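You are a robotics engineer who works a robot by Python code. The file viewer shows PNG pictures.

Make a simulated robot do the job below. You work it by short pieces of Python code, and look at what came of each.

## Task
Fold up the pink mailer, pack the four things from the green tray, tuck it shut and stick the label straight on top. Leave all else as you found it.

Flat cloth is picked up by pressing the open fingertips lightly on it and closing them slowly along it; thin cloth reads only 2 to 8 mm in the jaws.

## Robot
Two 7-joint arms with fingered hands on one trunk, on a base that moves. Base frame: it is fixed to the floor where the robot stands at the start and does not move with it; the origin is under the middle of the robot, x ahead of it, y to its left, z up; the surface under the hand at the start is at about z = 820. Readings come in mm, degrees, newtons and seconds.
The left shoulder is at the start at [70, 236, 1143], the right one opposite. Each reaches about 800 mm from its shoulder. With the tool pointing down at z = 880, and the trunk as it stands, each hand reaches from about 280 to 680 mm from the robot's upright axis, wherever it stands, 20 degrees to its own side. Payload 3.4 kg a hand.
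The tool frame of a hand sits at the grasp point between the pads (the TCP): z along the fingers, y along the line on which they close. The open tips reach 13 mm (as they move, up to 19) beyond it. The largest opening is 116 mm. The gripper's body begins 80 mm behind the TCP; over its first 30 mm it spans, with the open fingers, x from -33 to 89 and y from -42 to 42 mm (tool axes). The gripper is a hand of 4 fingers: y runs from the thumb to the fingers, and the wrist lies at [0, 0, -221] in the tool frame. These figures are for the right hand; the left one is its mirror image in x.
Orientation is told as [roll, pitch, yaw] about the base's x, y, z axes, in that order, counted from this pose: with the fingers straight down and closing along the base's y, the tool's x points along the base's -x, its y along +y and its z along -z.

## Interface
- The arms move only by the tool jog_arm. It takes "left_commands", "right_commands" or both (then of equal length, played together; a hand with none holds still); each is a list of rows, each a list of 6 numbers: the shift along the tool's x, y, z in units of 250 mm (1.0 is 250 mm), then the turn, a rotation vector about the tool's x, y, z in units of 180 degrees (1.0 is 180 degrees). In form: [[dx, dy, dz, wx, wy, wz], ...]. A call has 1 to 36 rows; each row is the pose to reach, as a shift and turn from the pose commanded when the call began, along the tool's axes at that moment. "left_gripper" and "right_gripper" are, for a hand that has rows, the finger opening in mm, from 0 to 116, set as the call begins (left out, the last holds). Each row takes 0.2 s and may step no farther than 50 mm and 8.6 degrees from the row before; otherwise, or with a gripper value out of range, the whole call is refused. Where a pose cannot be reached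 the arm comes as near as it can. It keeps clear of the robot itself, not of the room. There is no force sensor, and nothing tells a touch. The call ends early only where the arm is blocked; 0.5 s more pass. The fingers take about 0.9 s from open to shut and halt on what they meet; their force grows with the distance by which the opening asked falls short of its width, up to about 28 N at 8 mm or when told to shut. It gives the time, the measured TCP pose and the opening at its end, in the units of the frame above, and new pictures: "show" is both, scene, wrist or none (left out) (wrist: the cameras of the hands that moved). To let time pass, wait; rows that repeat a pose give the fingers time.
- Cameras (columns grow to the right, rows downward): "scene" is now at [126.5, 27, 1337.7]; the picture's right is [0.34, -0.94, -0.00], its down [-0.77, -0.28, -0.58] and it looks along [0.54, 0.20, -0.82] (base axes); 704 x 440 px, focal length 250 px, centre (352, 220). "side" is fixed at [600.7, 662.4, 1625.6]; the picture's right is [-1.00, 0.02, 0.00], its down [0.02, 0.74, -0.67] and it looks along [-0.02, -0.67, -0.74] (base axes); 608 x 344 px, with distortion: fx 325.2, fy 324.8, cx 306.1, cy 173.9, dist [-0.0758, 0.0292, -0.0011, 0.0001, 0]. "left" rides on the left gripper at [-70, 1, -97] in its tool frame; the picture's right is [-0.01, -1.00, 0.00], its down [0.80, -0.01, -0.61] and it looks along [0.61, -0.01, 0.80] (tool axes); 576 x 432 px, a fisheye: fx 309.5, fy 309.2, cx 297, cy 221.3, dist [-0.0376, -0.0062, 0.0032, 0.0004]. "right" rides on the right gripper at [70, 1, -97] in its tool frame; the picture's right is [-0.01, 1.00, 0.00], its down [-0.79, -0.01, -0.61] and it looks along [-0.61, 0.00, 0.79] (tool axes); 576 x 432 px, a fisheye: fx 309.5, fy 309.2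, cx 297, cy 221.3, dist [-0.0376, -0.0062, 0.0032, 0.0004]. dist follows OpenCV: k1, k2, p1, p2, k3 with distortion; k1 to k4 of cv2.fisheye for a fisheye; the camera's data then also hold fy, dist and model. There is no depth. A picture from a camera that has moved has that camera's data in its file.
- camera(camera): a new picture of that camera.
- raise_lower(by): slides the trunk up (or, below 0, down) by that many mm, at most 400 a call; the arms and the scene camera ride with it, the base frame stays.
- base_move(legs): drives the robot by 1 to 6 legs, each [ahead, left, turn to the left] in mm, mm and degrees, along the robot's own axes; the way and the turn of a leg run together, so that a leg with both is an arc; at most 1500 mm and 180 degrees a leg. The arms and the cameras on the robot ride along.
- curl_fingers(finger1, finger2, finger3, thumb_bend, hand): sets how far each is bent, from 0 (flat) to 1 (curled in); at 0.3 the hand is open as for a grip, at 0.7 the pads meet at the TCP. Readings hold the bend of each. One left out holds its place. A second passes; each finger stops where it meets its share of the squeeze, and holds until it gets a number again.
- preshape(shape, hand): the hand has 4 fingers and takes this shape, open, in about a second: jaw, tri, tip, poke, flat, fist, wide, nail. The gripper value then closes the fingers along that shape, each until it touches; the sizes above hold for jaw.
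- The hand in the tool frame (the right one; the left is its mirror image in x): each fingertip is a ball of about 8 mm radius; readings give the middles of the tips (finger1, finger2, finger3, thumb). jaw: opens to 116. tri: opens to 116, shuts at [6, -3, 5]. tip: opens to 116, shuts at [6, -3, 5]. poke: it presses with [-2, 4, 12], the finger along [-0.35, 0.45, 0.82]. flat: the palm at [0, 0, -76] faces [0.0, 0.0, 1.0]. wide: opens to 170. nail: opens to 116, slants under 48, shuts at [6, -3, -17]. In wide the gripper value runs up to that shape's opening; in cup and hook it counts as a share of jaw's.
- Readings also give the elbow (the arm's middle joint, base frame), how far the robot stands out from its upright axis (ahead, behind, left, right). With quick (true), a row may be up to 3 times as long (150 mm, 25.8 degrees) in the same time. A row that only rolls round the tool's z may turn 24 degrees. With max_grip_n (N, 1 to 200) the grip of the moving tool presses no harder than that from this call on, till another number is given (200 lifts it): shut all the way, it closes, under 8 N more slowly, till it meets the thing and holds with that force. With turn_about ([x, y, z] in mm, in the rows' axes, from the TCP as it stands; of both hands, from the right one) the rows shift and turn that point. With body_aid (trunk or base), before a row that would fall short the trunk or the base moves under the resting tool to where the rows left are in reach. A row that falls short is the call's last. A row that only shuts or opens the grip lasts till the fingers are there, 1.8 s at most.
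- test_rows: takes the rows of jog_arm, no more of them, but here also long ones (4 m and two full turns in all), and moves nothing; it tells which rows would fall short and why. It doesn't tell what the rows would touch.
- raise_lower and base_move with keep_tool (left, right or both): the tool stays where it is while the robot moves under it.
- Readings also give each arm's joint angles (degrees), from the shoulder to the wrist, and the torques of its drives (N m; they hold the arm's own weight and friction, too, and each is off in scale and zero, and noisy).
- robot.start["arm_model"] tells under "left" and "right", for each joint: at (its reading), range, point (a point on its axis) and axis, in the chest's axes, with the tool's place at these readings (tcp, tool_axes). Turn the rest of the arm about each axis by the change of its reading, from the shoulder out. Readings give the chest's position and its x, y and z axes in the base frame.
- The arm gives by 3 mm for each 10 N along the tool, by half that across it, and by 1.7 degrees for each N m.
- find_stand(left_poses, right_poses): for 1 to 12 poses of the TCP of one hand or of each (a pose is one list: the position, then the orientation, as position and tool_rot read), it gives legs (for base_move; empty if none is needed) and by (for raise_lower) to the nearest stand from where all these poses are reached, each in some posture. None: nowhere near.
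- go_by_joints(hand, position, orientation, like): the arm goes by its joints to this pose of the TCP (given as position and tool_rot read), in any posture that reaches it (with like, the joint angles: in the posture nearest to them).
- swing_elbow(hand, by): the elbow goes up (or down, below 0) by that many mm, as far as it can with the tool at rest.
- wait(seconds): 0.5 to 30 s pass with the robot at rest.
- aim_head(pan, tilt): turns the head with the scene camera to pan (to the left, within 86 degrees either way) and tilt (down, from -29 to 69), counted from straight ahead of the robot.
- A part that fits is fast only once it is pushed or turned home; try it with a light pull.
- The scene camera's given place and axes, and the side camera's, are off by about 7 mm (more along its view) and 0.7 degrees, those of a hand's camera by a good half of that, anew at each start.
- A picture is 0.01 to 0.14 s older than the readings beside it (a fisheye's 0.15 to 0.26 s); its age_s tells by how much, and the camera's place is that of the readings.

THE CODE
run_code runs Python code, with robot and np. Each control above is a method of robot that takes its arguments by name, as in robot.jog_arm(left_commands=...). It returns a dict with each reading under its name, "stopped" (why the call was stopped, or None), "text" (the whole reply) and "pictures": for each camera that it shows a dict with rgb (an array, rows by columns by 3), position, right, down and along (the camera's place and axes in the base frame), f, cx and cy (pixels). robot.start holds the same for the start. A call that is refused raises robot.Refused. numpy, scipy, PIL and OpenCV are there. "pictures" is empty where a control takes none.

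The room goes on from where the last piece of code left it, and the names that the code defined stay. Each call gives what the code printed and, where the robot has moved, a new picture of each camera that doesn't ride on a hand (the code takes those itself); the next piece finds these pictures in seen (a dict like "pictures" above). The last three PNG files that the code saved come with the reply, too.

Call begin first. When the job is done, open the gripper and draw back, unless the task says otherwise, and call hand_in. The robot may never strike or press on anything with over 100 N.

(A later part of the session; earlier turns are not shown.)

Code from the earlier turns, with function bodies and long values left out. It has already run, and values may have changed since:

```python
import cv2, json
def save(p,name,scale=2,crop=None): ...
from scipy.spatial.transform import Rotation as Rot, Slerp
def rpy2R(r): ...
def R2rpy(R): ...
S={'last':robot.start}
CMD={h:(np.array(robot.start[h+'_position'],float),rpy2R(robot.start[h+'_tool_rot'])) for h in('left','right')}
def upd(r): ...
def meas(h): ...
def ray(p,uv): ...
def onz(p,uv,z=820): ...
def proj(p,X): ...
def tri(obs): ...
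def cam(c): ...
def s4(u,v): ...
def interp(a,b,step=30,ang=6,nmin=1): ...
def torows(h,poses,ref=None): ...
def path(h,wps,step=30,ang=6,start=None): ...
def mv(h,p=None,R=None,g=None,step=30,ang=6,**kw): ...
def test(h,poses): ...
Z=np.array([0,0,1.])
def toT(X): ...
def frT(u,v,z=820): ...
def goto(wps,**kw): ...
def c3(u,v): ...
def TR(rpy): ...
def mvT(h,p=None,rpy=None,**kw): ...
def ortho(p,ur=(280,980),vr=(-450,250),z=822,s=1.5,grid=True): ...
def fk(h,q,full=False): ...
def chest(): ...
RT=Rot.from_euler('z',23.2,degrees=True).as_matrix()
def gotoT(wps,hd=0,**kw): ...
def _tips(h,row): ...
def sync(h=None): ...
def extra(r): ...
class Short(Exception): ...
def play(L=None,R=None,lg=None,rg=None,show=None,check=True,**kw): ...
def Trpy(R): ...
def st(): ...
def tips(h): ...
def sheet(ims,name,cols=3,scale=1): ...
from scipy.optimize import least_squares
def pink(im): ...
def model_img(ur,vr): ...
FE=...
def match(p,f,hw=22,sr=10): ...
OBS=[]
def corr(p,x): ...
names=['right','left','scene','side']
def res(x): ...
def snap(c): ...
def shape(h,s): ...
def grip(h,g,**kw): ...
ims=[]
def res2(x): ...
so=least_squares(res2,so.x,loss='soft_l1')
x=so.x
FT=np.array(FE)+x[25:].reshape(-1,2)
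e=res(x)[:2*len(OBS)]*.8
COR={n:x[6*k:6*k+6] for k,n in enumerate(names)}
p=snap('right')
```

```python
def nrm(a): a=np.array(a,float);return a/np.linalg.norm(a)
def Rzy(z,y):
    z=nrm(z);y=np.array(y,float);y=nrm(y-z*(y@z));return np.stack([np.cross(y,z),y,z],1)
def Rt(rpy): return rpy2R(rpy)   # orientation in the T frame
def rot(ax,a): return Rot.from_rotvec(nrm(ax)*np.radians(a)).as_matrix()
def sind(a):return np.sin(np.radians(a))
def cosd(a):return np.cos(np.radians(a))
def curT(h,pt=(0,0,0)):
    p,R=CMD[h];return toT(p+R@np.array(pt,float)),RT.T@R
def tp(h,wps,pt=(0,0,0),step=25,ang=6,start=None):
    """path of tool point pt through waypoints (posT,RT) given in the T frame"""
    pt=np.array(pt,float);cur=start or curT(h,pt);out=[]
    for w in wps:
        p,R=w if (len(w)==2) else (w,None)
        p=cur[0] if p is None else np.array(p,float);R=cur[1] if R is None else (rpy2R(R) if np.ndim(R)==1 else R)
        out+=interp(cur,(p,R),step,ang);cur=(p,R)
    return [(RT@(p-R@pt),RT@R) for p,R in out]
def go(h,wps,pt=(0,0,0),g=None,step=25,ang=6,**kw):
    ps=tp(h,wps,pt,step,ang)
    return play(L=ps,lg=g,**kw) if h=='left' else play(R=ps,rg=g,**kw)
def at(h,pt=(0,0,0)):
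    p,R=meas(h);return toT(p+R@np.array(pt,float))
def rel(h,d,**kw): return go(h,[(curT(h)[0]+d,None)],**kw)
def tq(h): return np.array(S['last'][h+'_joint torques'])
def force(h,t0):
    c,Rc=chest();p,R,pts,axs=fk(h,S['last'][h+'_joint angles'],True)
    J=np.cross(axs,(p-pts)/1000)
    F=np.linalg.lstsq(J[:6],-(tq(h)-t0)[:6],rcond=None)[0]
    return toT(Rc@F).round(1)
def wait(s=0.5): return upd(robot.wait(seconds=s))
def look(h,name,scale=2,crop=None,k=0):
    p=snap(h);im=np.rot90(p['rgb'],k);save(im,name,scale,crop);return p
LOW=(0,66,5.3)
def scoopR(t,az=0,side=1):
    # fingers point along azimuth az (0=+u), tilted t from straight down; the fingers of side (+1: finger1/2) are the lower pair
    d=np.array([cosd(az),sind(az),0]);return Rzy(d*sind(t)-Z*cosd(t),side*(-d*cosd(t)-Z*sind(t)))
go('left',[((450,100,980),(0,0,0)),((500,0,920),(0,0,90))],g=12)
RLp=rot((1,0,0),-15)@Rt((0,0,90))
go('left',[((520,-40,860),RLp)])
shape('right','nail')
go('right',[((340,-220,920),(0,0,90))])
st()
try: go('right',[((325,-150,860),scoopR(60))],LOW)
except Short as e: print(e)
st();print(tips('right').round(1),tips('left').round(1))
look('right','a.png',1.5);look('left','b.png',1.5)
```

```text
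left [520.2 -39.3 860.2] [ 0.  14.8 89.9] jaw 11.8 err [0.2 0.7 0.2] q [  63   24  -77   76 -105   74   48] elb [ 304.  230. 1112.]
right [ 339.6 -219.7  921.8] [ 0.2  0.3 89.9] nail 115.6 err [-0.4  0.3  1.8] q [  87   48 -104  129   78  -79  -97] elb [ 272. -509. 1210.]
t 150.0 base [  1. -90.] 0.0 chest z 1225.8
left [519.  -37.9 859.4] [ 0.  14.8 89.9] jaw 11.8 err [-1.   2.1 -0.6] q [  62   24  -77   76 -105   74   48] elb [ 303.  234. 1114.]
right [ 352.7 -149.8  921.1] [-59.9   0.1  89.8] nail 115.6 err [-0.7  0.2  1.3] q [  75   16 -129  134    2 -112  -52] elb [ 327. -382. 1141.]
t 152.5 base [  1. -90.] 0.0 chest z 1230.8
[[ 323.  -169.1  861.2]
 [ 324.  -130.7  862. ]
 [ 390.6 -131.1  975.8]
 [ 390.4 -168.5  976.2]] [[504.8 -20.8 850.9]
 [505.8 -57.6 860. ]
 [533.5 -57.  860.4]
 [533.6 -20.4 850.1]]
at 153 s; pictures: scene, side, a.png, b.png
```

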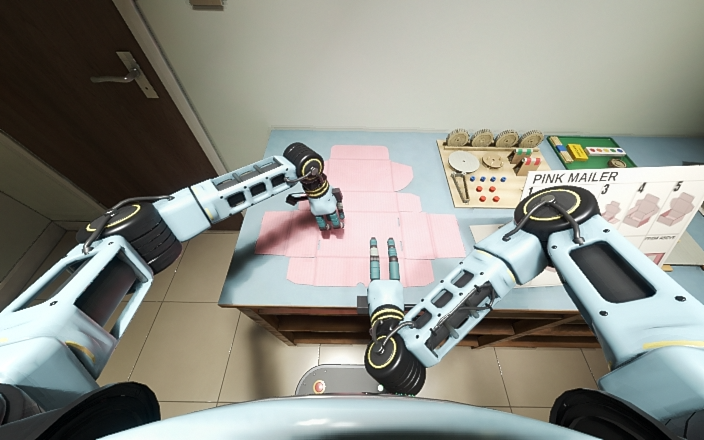

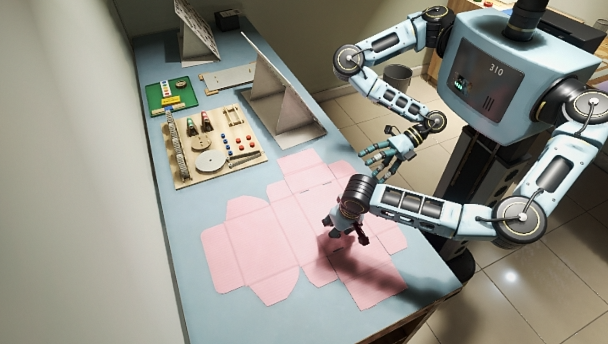

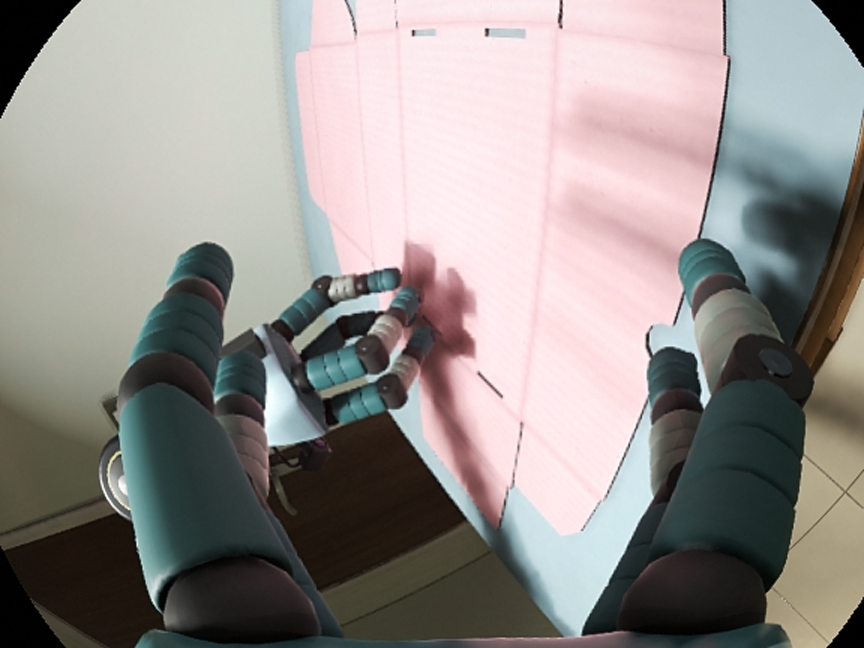

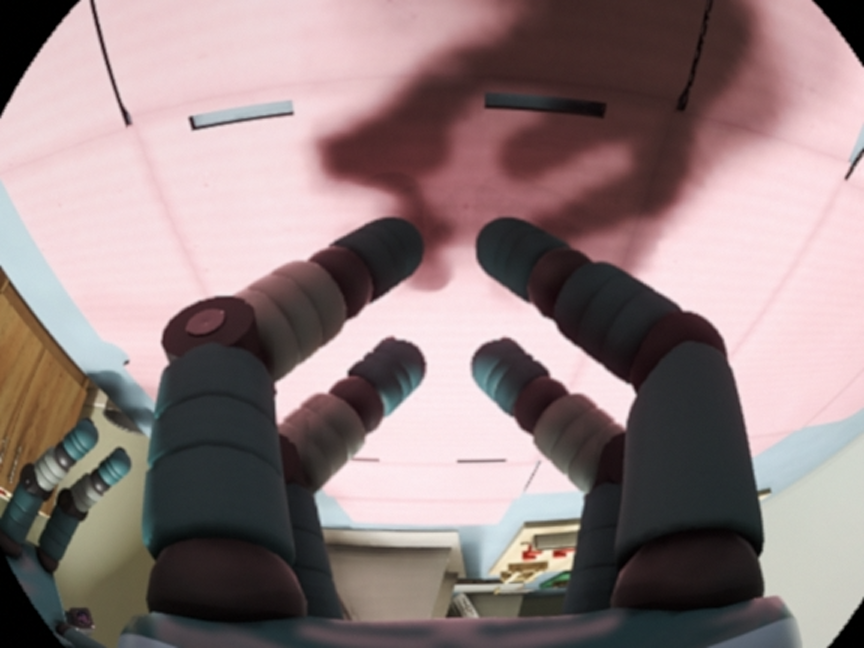

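```python
def touch(h,pt,z0,dz=1.5,n=8,Fz=2.5,verbose=True):
    p,R=curT(h,pt);go(h,[((p[0],p[1],z0),None)],pt,step=10);t0=tq(h)
    for i in range(1,n+1):
        go(h,[((p[0],p[1],z0-dz*i),None)],pt);F=force(h,t0)
        if verbose:print(h,z0-dz*i,at(h,pt).round(1),F)
        if F[2]>Fz:break
    return t0
tl0=touch('left',(-19,0,5.3),836,Fz=5)
tr0=touch('right',LOW,834,Fz=2)
for u in (335,340,344,348,352,356):
    p,R=curT('right',LOW);go('right',[((u,p[1],p[2]),None)],LOW)
    print(u,at('right',LOW).round(1),force('right',tr0),force('left',tl0),S['last']['right_fingertips'][:2])
look('right','a.png',4,(380,80,576,300))
```

```text
left 834.5 [520.4 -21.7 836.2] [-0.1  0.3  0.1]
left 833.0 [519.7 -21.6 833.2] [0.  0.1 0.2]
left 831.5 [519.9 -21.6 832.7] [0.8 0.1 2.1]
left 830.0 [520.2 -22.6 832.8] [0.2 0.4 5.5]
right 832.5 [ 324.  -149.8  831.7] [-0.7 -2.2  1.6]
right 831.0 [ 325.1 -149.4  830. ] [-1.1 -1.4 -0.2]
right 829.5 [ 325.  -149.9  829.5] [-0.7 -1.8  1.3]
right 828.0 [ 324.4 -150.1  828.2] [-1.  -0.5  0.2]
right 826.5 [ 323.4 -149.3  827.4] [-2.   0.9  3.8]
335 [ 332.6 -149.4  828.2] [-4.3 -0.1  6.2] [ 2.8 -1.2  3. ] [[19.6, 65.8, 5.2], [-19.0, 66.1, 5.0]]
340 [ 337.2 -149.3  829.8] [-5.9  0.4  8.1] [0.8 0.2 4.8] [[19.6, 65.8, 5.2], [-19.6, 67.0, 4.2]]
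344 [ 339.9 -150.9  828.7] [-7. -1.  8.] [ 1.5 -0.5  3.6] [[19.6, 65.8, 5.2], [-19.0, 65.8, 4.3]]
348 [ 343.7 -149.4  829.8] [-7.6 -1.   7.7] [1.1 0.4 3.9] [[18.6, 67.0, 3.3], [-19.3, 67.1, 5.4]]
352 [ 347.7 -149.6  829.1] [-8.8 -1.5  6.8] [ 2.6 -1.4  1.8] [[18.6, 67.0, 3.3], [-19.1, 66.8, 4.1]]
356 [ 351.1 -149.1  831. ] [-9.8 -2.5  7.7] [2.3 0.  2.4] [[19.3, 66.3, 4.4], [-18.9, 66.3, 4.8]]
at 164 s; pictures: scene, side, a.png
```

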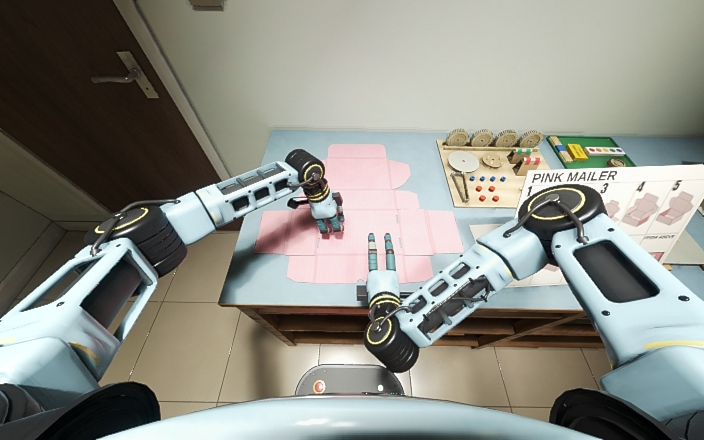

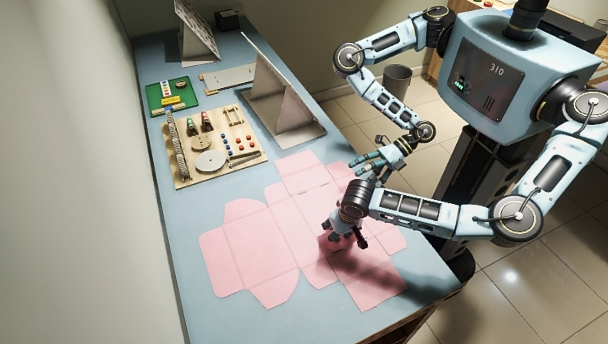

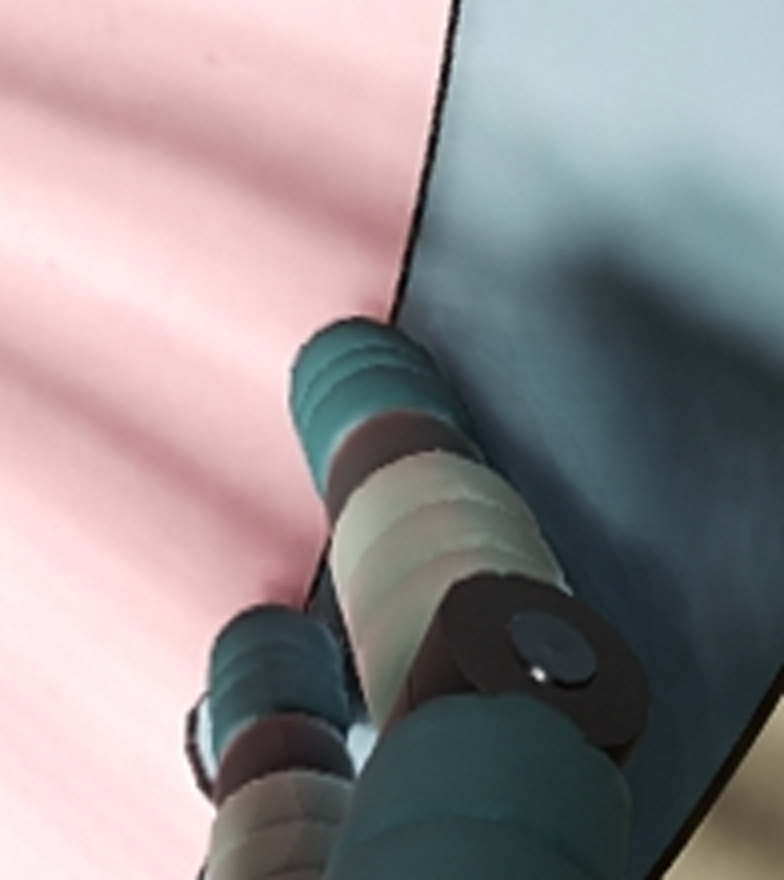

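```python
p=snap('right')
print('edge',toT(onz(p,[(380+455/4,80+5/4),(380+393/4,80+320/4),(380+326/4,80+545/4),(380+305/4,80+608/4)],823)).round(1),tips('right')[:2].round(1))
ims=[]
p0,R=curT('right',LOW)
for du,dz in ((0,3),(1,6),(1,10),(2,16)):
    go('right',[(p0+(du,0,dz),None)],LOW);print(at('right',LOW).round(1),force('right',tr0),force('left',tl0))
    ims.append(snap('right')['rgb'][80:300,380:576])
sheet(ims,'a.png',4,2)
```

```text
edge [[ 354.2 -205.6  823. ]
 [ 353.5 -171.3  823. ]
 [ 353.2 -142.5  823. ]
 [ 352.9 -133.3  823. ]] [[ 350.3 -168.4  831.1]
 [ 350.5 -130.2  831. ]]
[ 354.2 -149.6  830.9] [-6.6 -2.1  4.3] [ 2.  -1.   3.7]
[ 357.  -150.8  833. ] [-3.2 -1.6 -2.2] [ 2.3 -1.3  2.2]
[ 358.7 -148.5  835.6] [-1.9 -1.6  0.5] [ 0.7 -1.7  0.6]
[ 358.6 -148.2  842.2] [-1.5 -0.1 -0.8] [-1.  -0.6  4.9]
at 168 s; pictures: scene, side, a.png
```

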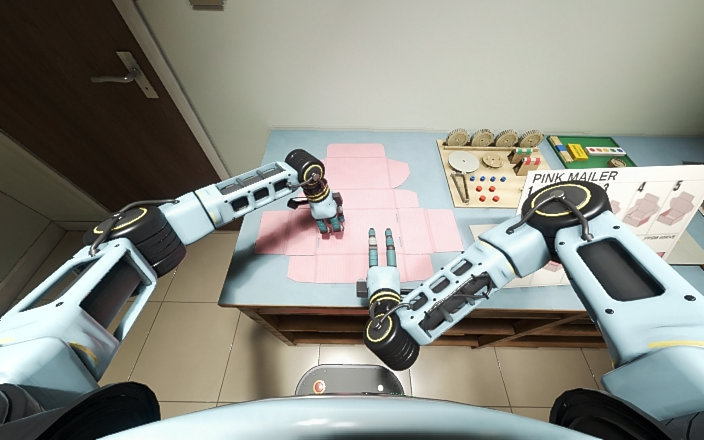

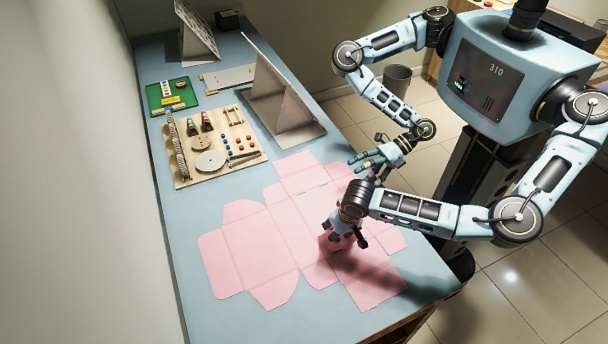

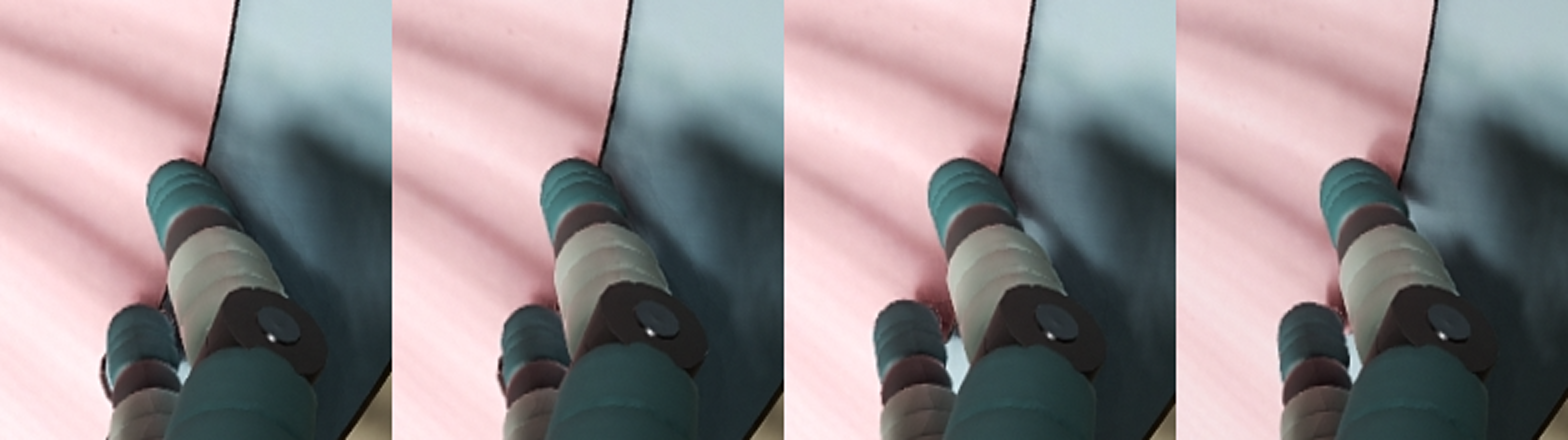

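```python
go('right',[((320,-170,880),None)],LOW)
go('right',[((320,-190,900),scoopR(10))],LOW)
grip('right',44)
rel('left',(0,0,25))
go('left',[((520,-70,870),(0,0,180))],g=100)
tl0=touch('left',(0,0,5.3),836,Fz=10)
NP=(0,26.5,-15)
print(S['last']['right_fingertips'])
go('right',[((335,-170,850),None)],NP)
tr0=touch('right',NP,834,dz=1,Fz=1.5)
st()
look('right','a.png',2)
```

```text
Traceback (most recent call last):
  File "code24", line 2, in <module>
    go('right',[((320,-170,880),None)],LOW)
    ~~^^^^^^^^^^^^^^^^^^^^^^^^^^^^^^^^^^^^^
  File "code21", line 21, in go
    return play(L=ps,lg=g,**kw) if h=='left' else play(R=ps,rg=g,**kw)
                                                  ~~~~^^^^^^^^^^^^^^^^
  File "code14", line 25, in play
    if 'every row is in reach' not in t: raise Short('chunk %d: '%i+' | '.join(l for l in t['text'].split('\n') if 'fingertips at' not in l))
                                         ^^^^^^^^^^^^^^^^^^^^^^^^^^^^^^^^^^^^^^^^^^^^^^^^^^^^^^^^^^^^^^^^^^^^^^^^^^^^^^^^^^^^^^^^^^^^^^^^^^^^
Short: chunk 0: right hand would fall short: row 3 (row 3: the arm would meet the robot's body; short by 4.0 mm and 0.0 degrees; the last pose is in reach with the trunk moved by 50.0 mm; with body_aid the robot looks for a place from which the rows are in reach)
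at 168 s; pictures: scene, side
```

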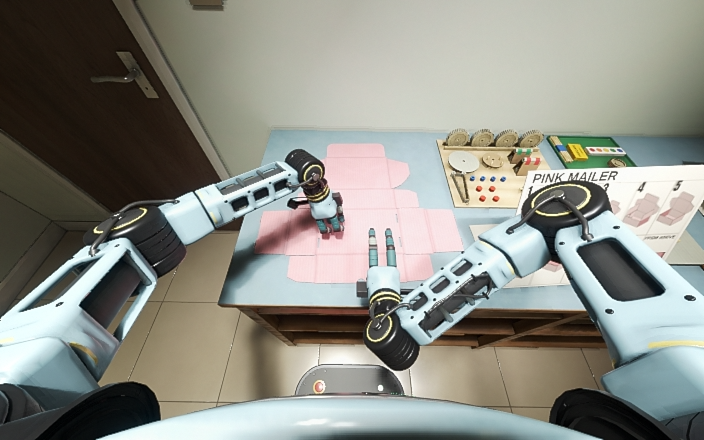

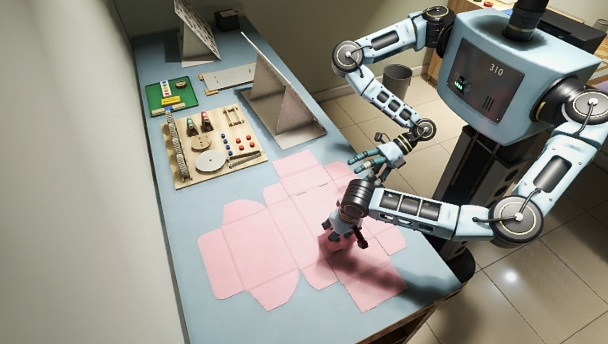

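```python
go('right',[((320,-190,890),scoopR(10))],LOW)
grip('right',44)
rel('left',(0,0,25))
go('left',[((520,-70,870),(0,0,180))],g=100)
tl0=touch('left',(0,0,5.3),836,Fz=10)
NP=(0,26.5,-15)
print(S['last']['right_fingertips'])
go('right',[((335,-170,850),None)],NP)
tr0=touch('right',NP,834,dz=1,Fz=1.5)
st()
look('right','a.png',2)
```

```text
left 834.5 [519.  -70.6 834.6] [ 0.1 -1.3 -0.6]
left 833.0 [520.9 -71.  832.9] [ 0.1 -0.2 -0.2]
left 831.5 [521.3 -70.5 833.3] [-0.2 -0.2 -0. ]
left 830.0 [521.3 -70.5 833.1] [-0.2 -0.9  0. ]
left 828.5 [520.8 -70.4 829.7] [-0.1  0.4  1.2]
left 827.0 [520.8 -70.2 829.2] [ 0.2 -0.5  4.8]
left 825.5 [520.7 -70.5 829.3] [1.  0.5 8.1]
left 824.0 [520.3 -69.8 829.1] [ 0.6  0.6 11.7]
[[18.6, 26.9, -14.9], [-19.8, 27.1, -15.4], [-19.1, -26.4, -14.9], [18.6, -26.8, -14.9]]
right 833 [ 334.8 -168.9  833.4] [-1.2 -1.5  1.1]
right 832 [ 334.3 -169.1  832.3] [-0.8  0.5 -1. ]
right 831 [ 335.6 -169.   831.3] [-0.1 -0.9  0.7]
right 830 [ 336.3 -171.6  830. ] [-0.1 -0.1 -0.8]
right 829 [ 336.3 -171.3  829.7] [-1.4 -2.   3.8]
left [519.5 -70.  833.9] [-1.000e-01 -1.000e-01  1.799e+02] jaw 100.9 err [-0.5 -0.   4.6] q [  61    7  -76   60 -120   84  142] elb [ 316.  153. 1106.]
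right [ 365.1 -171.3  819.6] [-10.2   0.2  90.1] nail 43.9 err [ 1.4 -1.3  0.8] q [  78   31 -116  116   54  -68  -84] elb [ 309. -447. 1168.]
t 188.3 base [  1. -90.] 0.0 chest z 1229.1
at 188 s; pictures: scene, side, a.png
```

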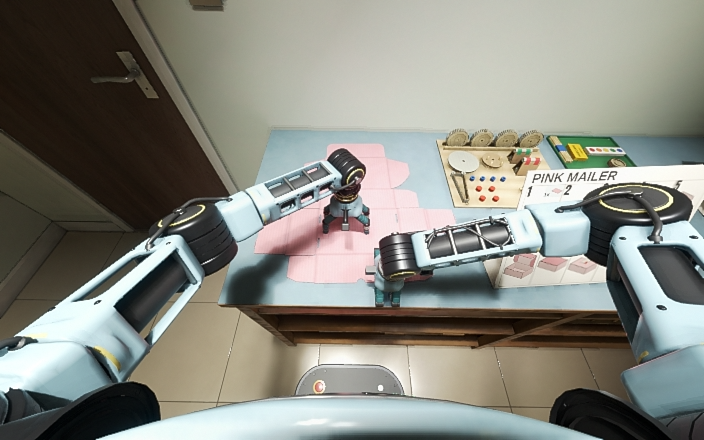

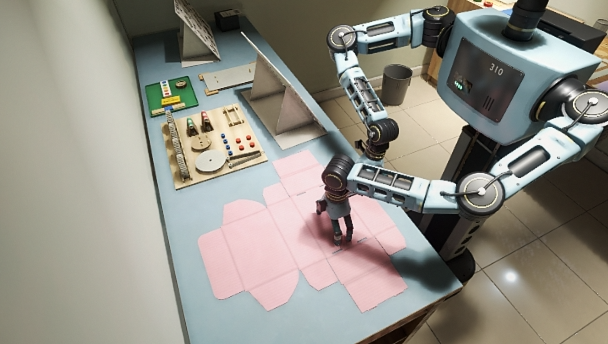

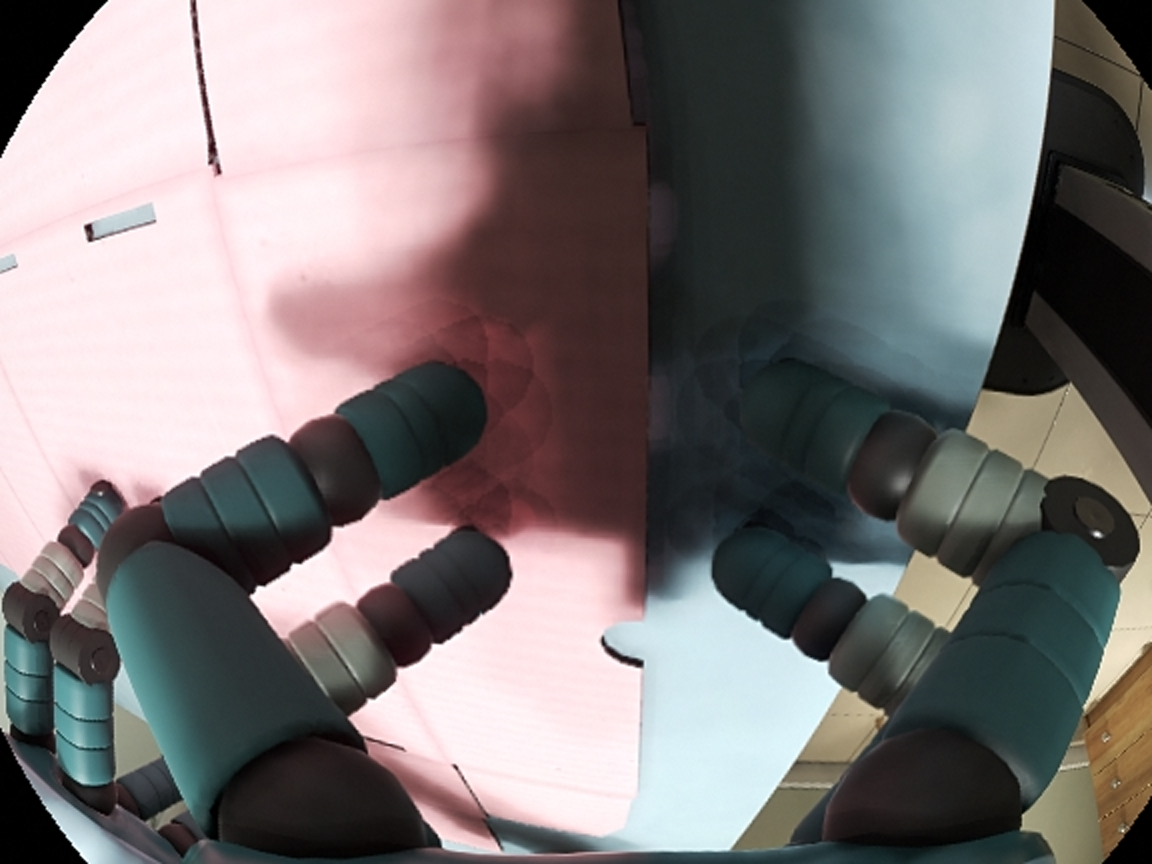

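```python
ims=[]
for u in (345,350,353,356,359,362):
    go('right',[((u,-170,829),None)],NP,step=4)
    print(u,at('right',NP).round(1),force('right',tr0),force('left',tl0),tips('right')[:2].round(1).tolist())
    ims.append(snap('right')['rgb'][130:330,270:470])
sheet(ims,'a.png',3,2.5)
```

```text
345 [ 345.  -171.3  830.6] [-1.   1.4 -0.7] [ 0.6 -1.3 10.5] [[344.7, -189.9, 830.4], [343.5, -152.4, 830.6]]
350 [ 350.  -171.   829.9] [-0.6 -0.5 -0.3] [ 0.6 -1.1 10.9] [[348.5, -190.0, 829.7], [349.7, -151.9, 828.7]]
353 [ 352.5 -170.2  828.7] [-2.2 -0.7  0.9] [ 0.2 -0.6 11.2] [[352.2, -188.3, 828.9], [352.4, -151.6, 829.2]]
356 [ 354.4 -170.9  830.3] [-5.8  0.2  1.7] [ 1.2 -0.5 10.8] [[352.8, -189.9, 830.3], [353.2, -152.0, 829.0]]
359 [ 356.8 -171.2  830.9] [-10.   -0.2   3.9] [ 2.1 -1.   9.6] [[356.4, -190.5, 829.7], [355.7, -152.3, 829.6]]
362 [ 357.4 -171.7  831.5] [-11.8  -1.    4.9] [ 4.2 -0.4 10. ] [[356.0, -190.7, 831.1], [356.1, -152.8, 830.3]]
at 193 s; pictures: scene, side, a.png
```

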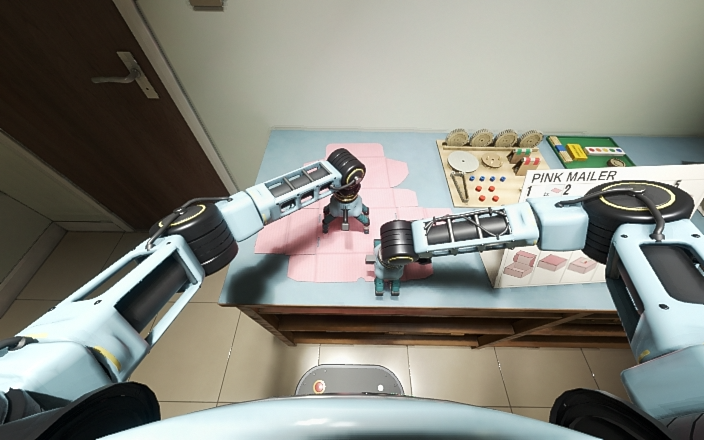

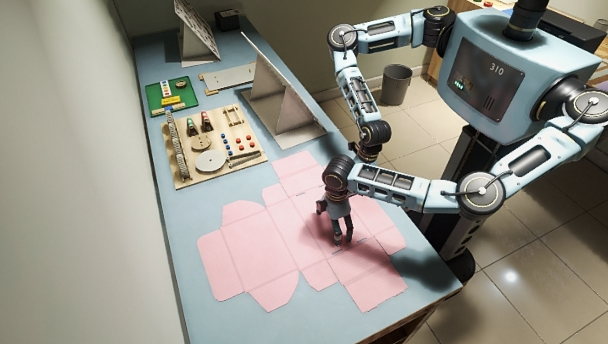

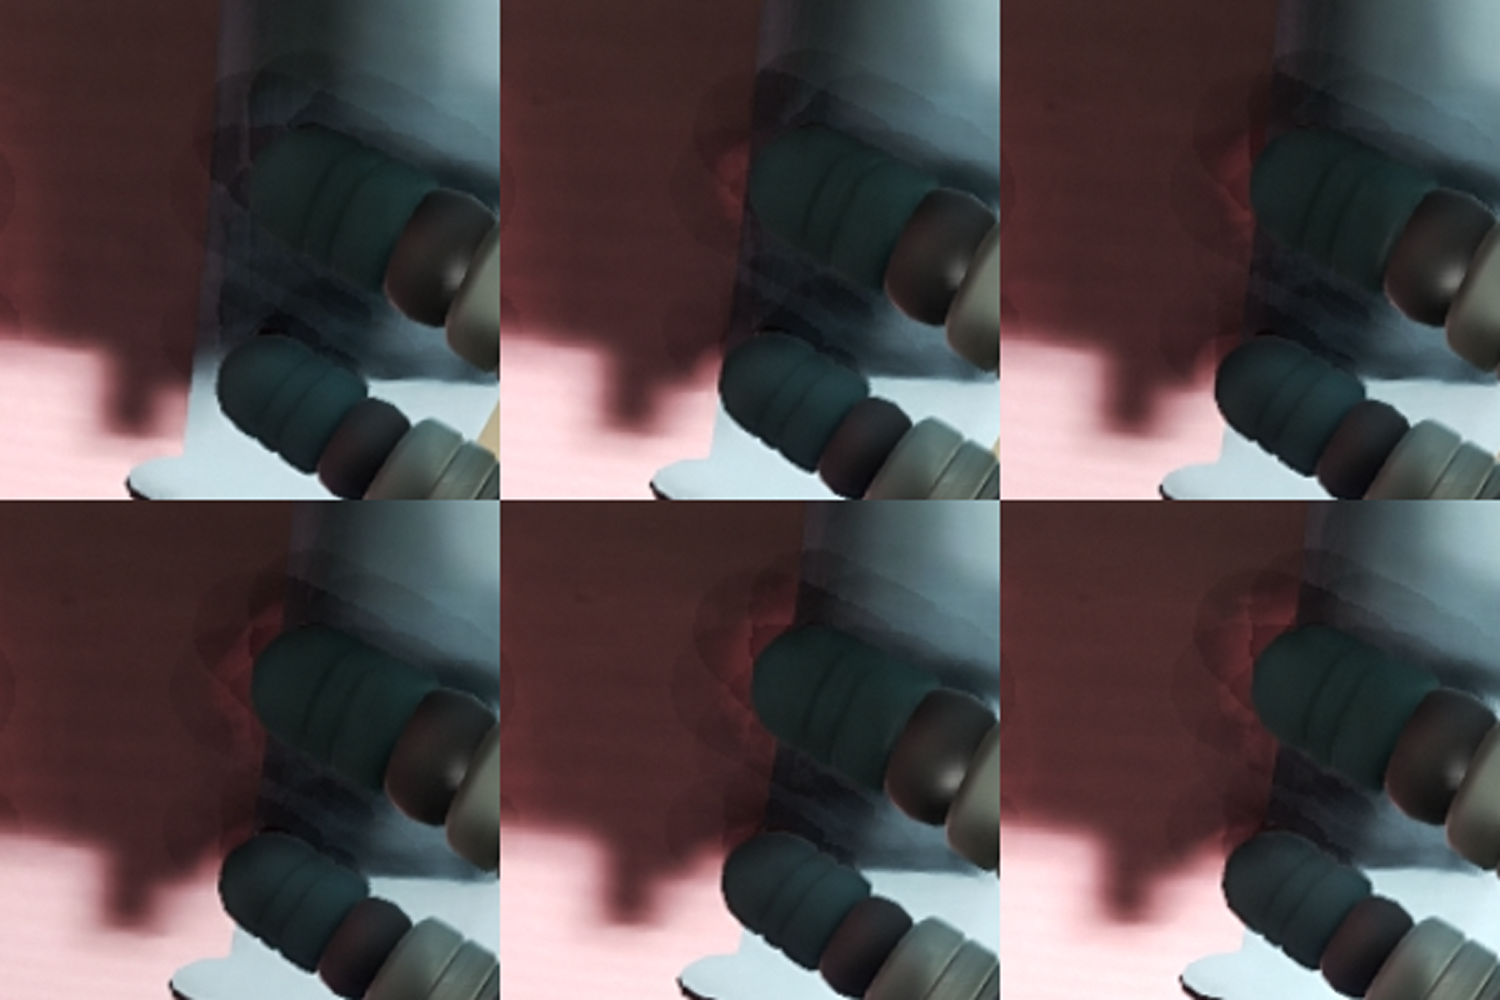

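```python
ims=[]
for du,dz in ((0,3),(0.3,6),(0.8,10),(1.8,16),(3.5,23),(6,30)):
    go('right',[((362+du,-170,829+dz),None)],NP,step=2)
    print(dz,at('right',NP).round(1),force('right',tr0),force('left',tl0))
    ims.append(snap('right')['rgb'][30:400,170:500])
sheet(ims,'a.png',3,1.5)
```

```text
3 [ 359.8 -170.9  831.7] [-8.  -1.7 -0.8] [ 4.1 -0.3 10. ]
6 [ 360.2 -171.1  834.2] [-8.1 -1.1 -2.9] [ 2.7  0.4 10.7]
10 [ 360.8 -171.3  839.4] [-8.5 -2.3 -3.8] [ 3.7 -0.2 11.8]
16 [ 365.1 -170.7  843.6] [-1.  -0.1 -1.8] [ 2.3 -1.5 12.1]
23 [ 366.7 -170.   850.6] [-0.7  0.5 -2.2] [ 2.2 -1.  12.2]
30 [ 368.8 -170.6  857.2] [-1.7 -0.9 -0.7] [ 2.5 -1.2 12. ]
at 201 s; pictures: scene, side, a.png
```

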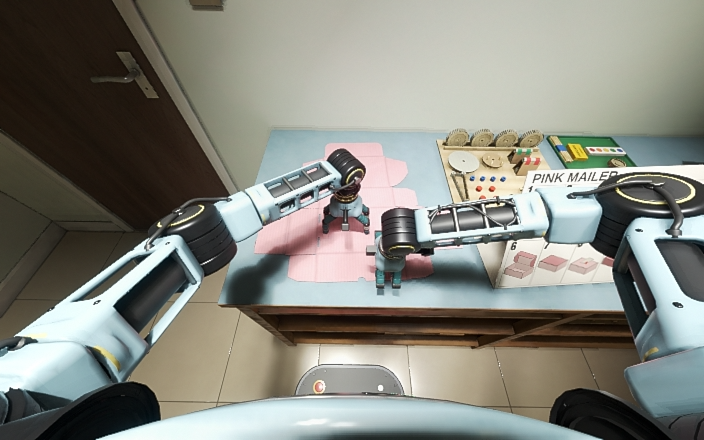

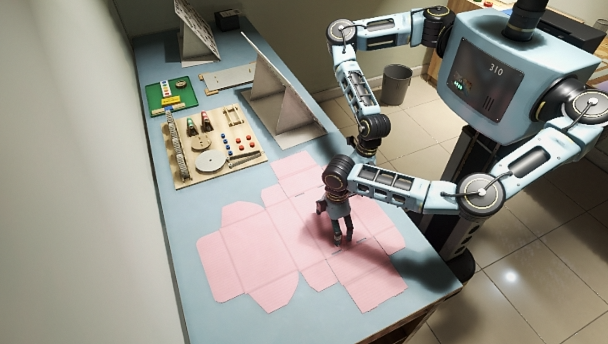

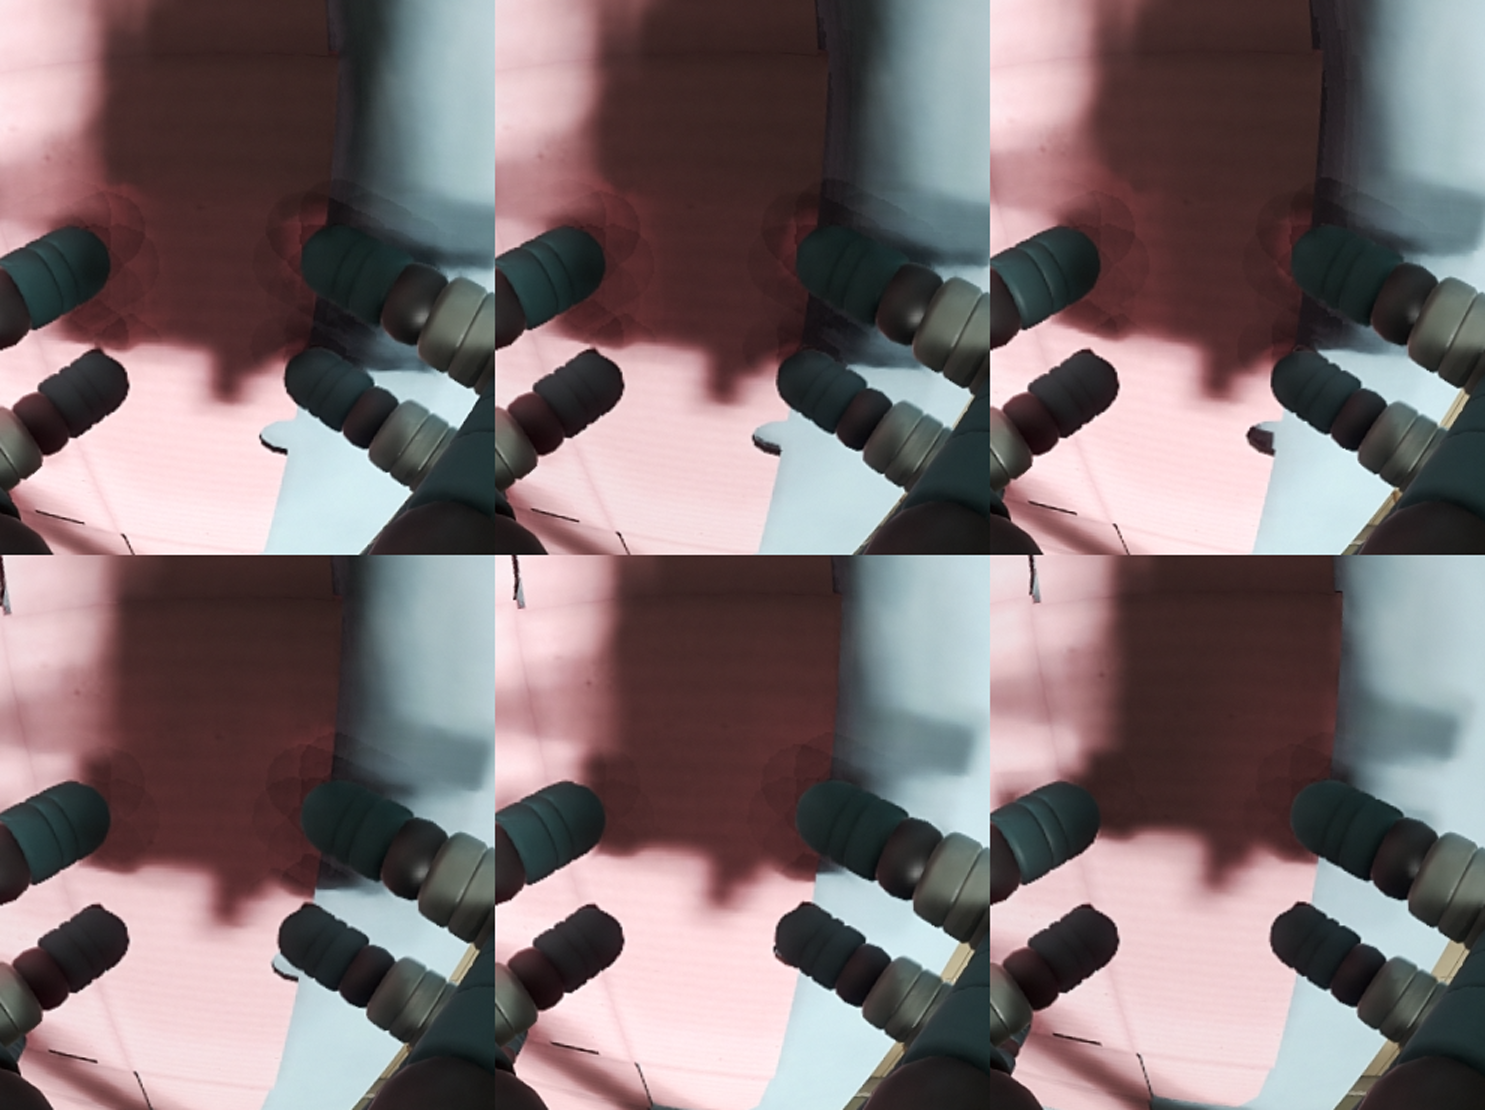

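```python
# blank frame: a (toward back), b (left), origin at the base centre, mid-thickness z
HA=76.5;HB=119.;HW=81.;ZB=821.3
B={'u':505.,'v':-110.7,'th':0.,'F':0,'K':0,'FL':0,'FR':0,'KL':0,'KR':0,'L':0,'R':0,'L2':0,'R2':0,'lid':0,'WL':0,'WR':0,'T':0}
def H4(p,ax,ang):
    T=np.eye(4);R=rot(ax,ang);T[:3,:3]=R;T[:3,3]=np.array(p,float)-R@np.array(p,float);return T
def frames(B):
    T0=np.eye(4);T0[:3,:3]=rot(Z,B['th']);T0[:3,3]=(B['u'],B['v'],B.get('z',ZB))
    F={'base':T0}
    F['F']=T0@H4((-HA,0,0),(0,1,0),B['F']);F['K']=T0@H4((HA,0,0),(0,-1,0),B['K'])
    F['lid']=F['K']@H4((HA+HW,0,0),(0,-1,0),B['lid']);F['T']=F['lid']@H4((306.5,0,0),(0,-1,0),B['T'])
    for s,n in((1,'L'),(-1,'R')):
        F['F'+n]=F['F']@H4((0,s*117.5,0),(s,0,0),B['F'+n]);F['K'+n]=F['K']@H4((0,s*117.5,0),(s,0,0),B['K'+n])
        F[n]=T0@H4((0,s*HB,0),(s,0,0),B[n]);F[n+'1']=F[n]@H4((0,s*202,0),(s,0,0),B[n+'2']/2);F[n+'2']=F[n+'1']@H4((0,s*208,0),(s,0,0),B[n+'2']/2)
        F['W'+n]=F['lid']@H4((0,s*108.5,0),(s,0,0),B['W'+n])
    return F
PAN={'base':[(-HA,-HB),(-HA,HB),(HA,HB),(HA,-HB)],'F':[(-HA,-117.5),(-156.5,-117.5),(-156.5,-8),(-148,0),(-156.5,8),(-156.5,117.5),(-HA,117.5)],'K':[(HA,-117.5),(HA+HW,-117.5),(HA+HW,117.5),(HA,117.5)],
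 'lid':[(HA+HW,-108.5),(306.5,-108.5),(306.5,108.5),(HA+HW,108.5)],'T':[(306.5,-104),(365,-104),(377,-99),(382,-87),(382,87),(377,99),(365,104),(306.5,104)]}
for s,n in((1,'L'),(-1,'R')):
    m=lambda P:[(a,s*b) for a,b in P]
    PAN['F'+n]=m([(-79,117.5),(-79,187),(-82,190),(-139,190),(-152,167),(-154,117.5)]);PAN['K'+n]=[(-a,b) for a,b in PAN['F'+n]]
    PAN[n]=m([(-77,HB),(-77,202),(77,202),(77,HB)]);PAN[n+'1']=m([(-73.5,202),(-73.5,208),(73.5,208),(73.5,202)])
    PAN[n+'2']=m([(-73.5,208),(-70.7,289),(-54,289),(-53,292),(-28,292),(-27,289),(27,289),(28,292),(53,292),(54,289),(70.7,289),(73.5,208)])
    PAN['W'+n]=m([(159.5,108.5),(162,120),(170,137),(182,150),(201,167),(224,181.5),(275.5,181.5),(300,110)])
SL=[[(a0,s*112),(a1,s*112),(a1,s*116.4),(a0,s*116.4)] for s in(1,-1) for a0,a1 in((-56.3,-25),(25,56.3))]
def bp(name,a,b,n=0,B_=None):
    return (frames(B_ or B)[name]@np.array([a,b,n,1.]))[:3]
def draw(p,B_=None,scale=2,crop=None,only=None,k=0):
    B_=B_ or B;im=p['rgb'];x0=y0=0
    if crop: x0,y0=crop[:2];im=im[crop[1]:crop[3],crop[0]:crop[2]]
    im=cv2.resize(np.ascontiguousarray(im),None,fx=scale,fy=scale,interpolation=cv2.INTER_CUBIC);F=frames(B_)
    for n,P in list(PAN.items())+[('base',s) for s in SL]:
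        if only is not None and n not in only: continue
        P=np.array(P+[P[0]],float);Q=np.concatenate([np.linspace(P[i],P[i+1],8) for i in range(len(P)-1)])
        X=(F[n]@np.c_[Q,np.zeros(len(Q)),np.ones(len(Q))].T).T[:,:3]@RT.T
        ok=((X-p['position'])@p['along'])>10
        uv=(proj(p,X)-(x0,y0)+.5)*scale-.5
        for i in range(len(uv)-1):
            if ok[i] and ok[i+1] and abs(uv[i:i+2]).max()<5000: cv2.line(im,tuple((uv[i]*16).astype(int)),tuple((uv[i+1]*16).astype(int)),(0,90,255),1,cv2.LINE_AA,4)
    return np.ascontiguousarray(np.rot90(im,k))
def edgefit(ps,keys,only,B_=None,it=2):
    """fit model outlines to the pink/non-pink boundary (outer free edges and slots), 2-D"""
    B_=dict(B_ or B)
    polys=[(n,np.array(PAN[n],float)) for n in only]
    pts=[];g=np.mgrid[-170:395:2.5,-300:301:2.5].reshape(2,-1).T
    inside=np.zeros(len(g),bool);dist=np.full(len(g),-99.)
    M=np.zeros((1200,1300),np.uint8);f=lambda P:((np.array(P)[:,::-1]+(325,190))*2).round().astype(np.int32)
    for n in PAN: cv2.fillPoly(M,[f(PAN[n])],255)
    for s in SL: cv2.fillPoly(M,[f(s)],0)
    M=cv2.morphologyEx(M,cv2.MORPH_CLOSE,np.ones((7,7),np.uint8))
    Mo=np.zeros_like(M)
    for n in only: cv2.fillPoly(Mo,[f(PAN[n])],255)
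    Mo=cv2.dilate(Mo,np.ones((21,21),np.uint8));Mb=cv2.GaussianBlur(M/255.,(0,0),3)
    gi=((g[:,::-1]+(325,190))*2).round().astype(int);val=Mb[gi[:,1],gi[:,0]]
    sel=(val>0.02)&(val<0.98)&(Mo[gi[:,1],gi[:,0]]>0);g=g[sel];val=val[sel]
    from scipy.ndimage import map_coordinates
    x=np.array([B_[k] for k in keys],float)
    for sg in (4,2,1):
        ims=[cv2.GaussianBlur(pink(p['rgb']),(0,0),sg*(0.4 if p['cam'] in('scene','side') else 1)) for p in ps]
        def rs(x):
            b=dict(B_);b.update(zip(keys,x));X=(frames(b)['base']@np.c_[g,np.full(len(g),1.),np.ones(len(g))].T).T[:,:3]@RT.T
            return np.concatenate([map_coordinates(im,proj(p,X).T[::-1],order=1,mode='nearest')-val for p,im in zip(ps,ims)])
        x=least_squares(rs,x,loss='cauchy',f_scale=0.3,diff_step=None,x_scale=[1 if k!='th' else .3 for k in keys],jac='3-point').x
    B_.update(zip(keys,x));return B_
go('right',[((330,-190,900),None)],NP)
ps=[snap(c) for c in('scene','side','right','left')]
B.update(u=508,v=-105,th=4)
for p in ps:
    b=edgefit([p],['u','v','th'],list(PAN));print(p['cam'],[round(b[k],1) for k in('u','v','th')])
B=edgefit(ps,['u','v','th'],list(PAN));print([round(B[k],1) for k in('u','v','th')])
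sheet([draw(ps[0],scale=3,crop=(230,120,490,310)),draw(ps[1],scale=3,crop=(170,130,430,320)),draw(ps[2],scale=1.3),draw(ps[3],scale=1.3)],'a.png',2)
```

```text
scene [np.float64(519.4), np.float64(-106.9), np.float64(2.9)]
side [np.float64(518.5), np.float64(-107.3), np.float64(2.9)]
right [np.float64(514.5), np.float64(-105.5), np.float64(3.0)]
left [np.float64(511.5), np.float64(-103.9), np.float64(4.4)]
[np.float64(518.5), np.float64(-106.5), np.float64(2.9)]
at 202 s; pictures: scene, side, a.png
```

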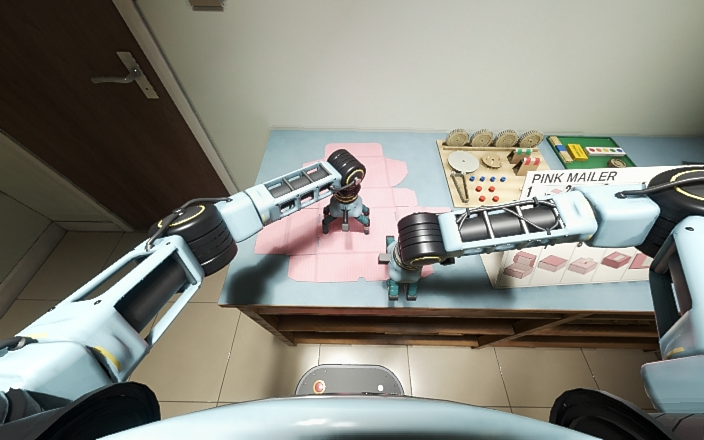

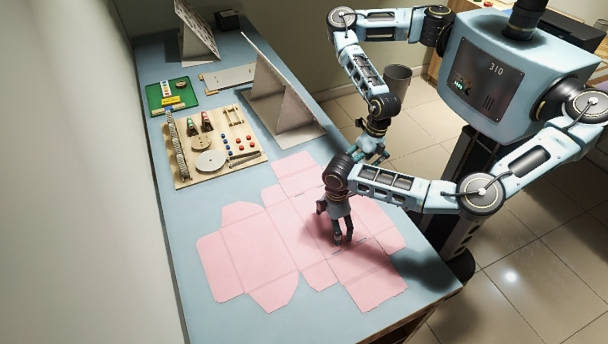

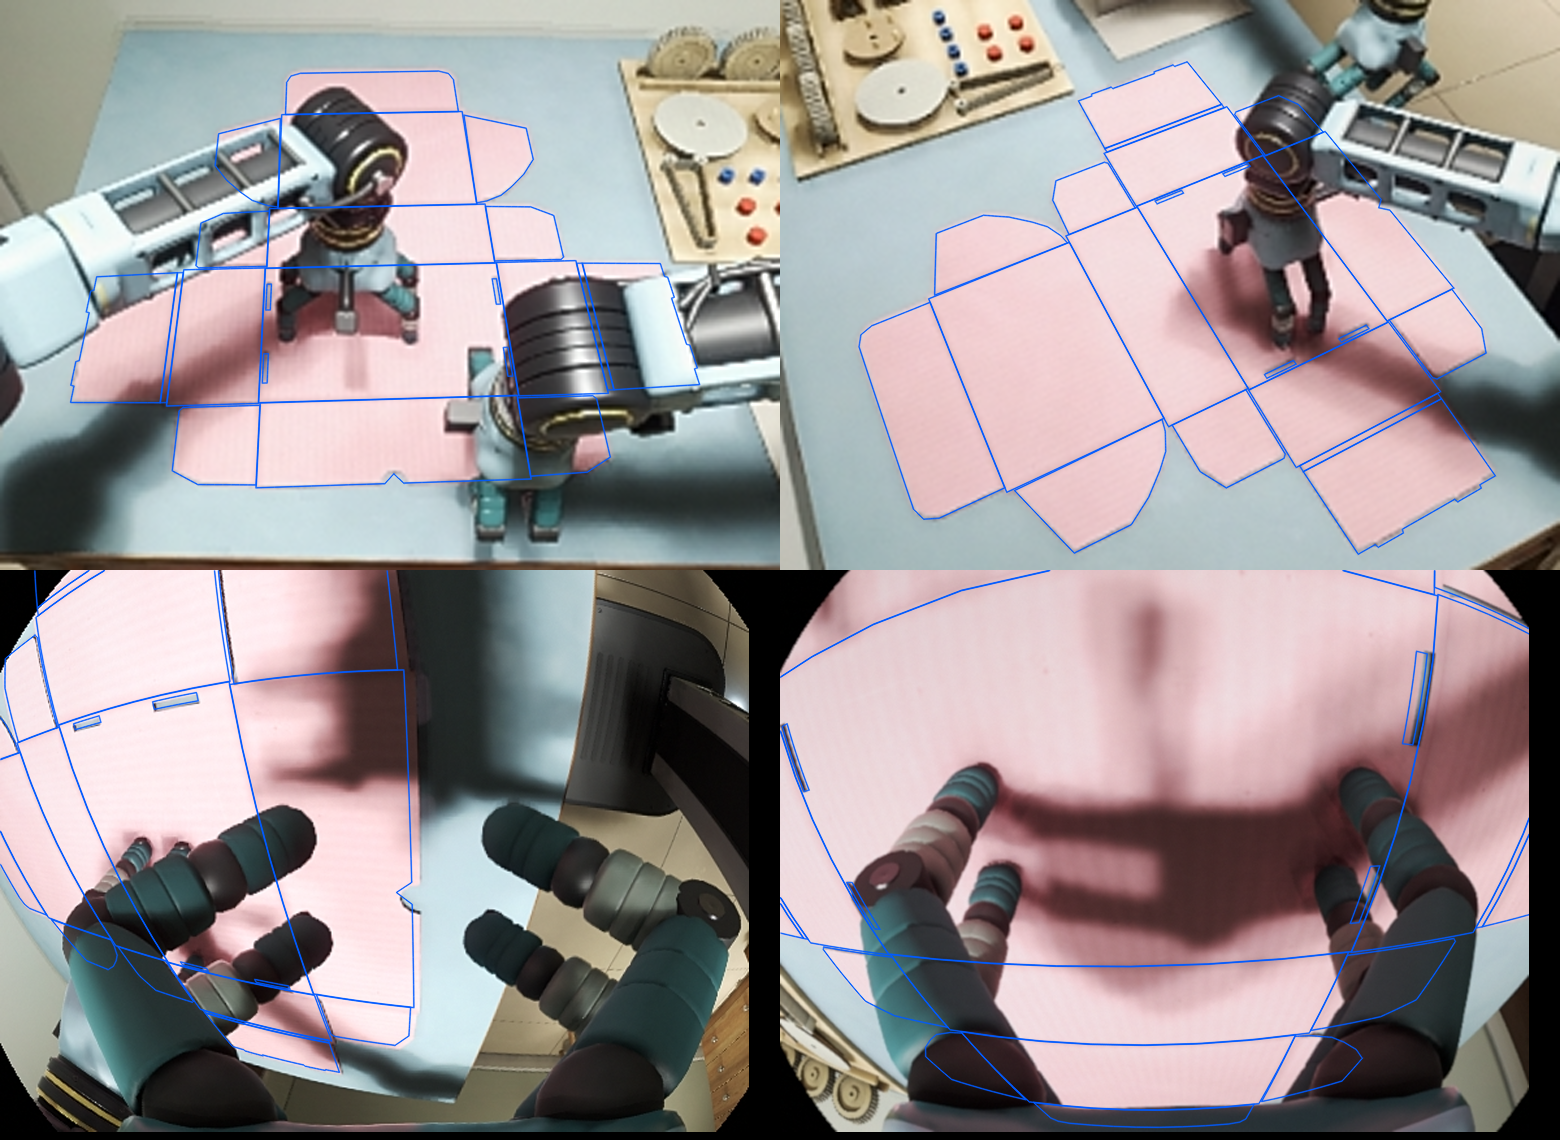

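```python
go('right',[((335,-250,870),scoopR(10))],NP)
go('right',[((300,-200,850),(0,-35,0))])
p=snap('right');save(draw(p,scale=2.5,k=2),'a.png',1)
```

```text
at 207 s; pictures: scene, side, a.png
```

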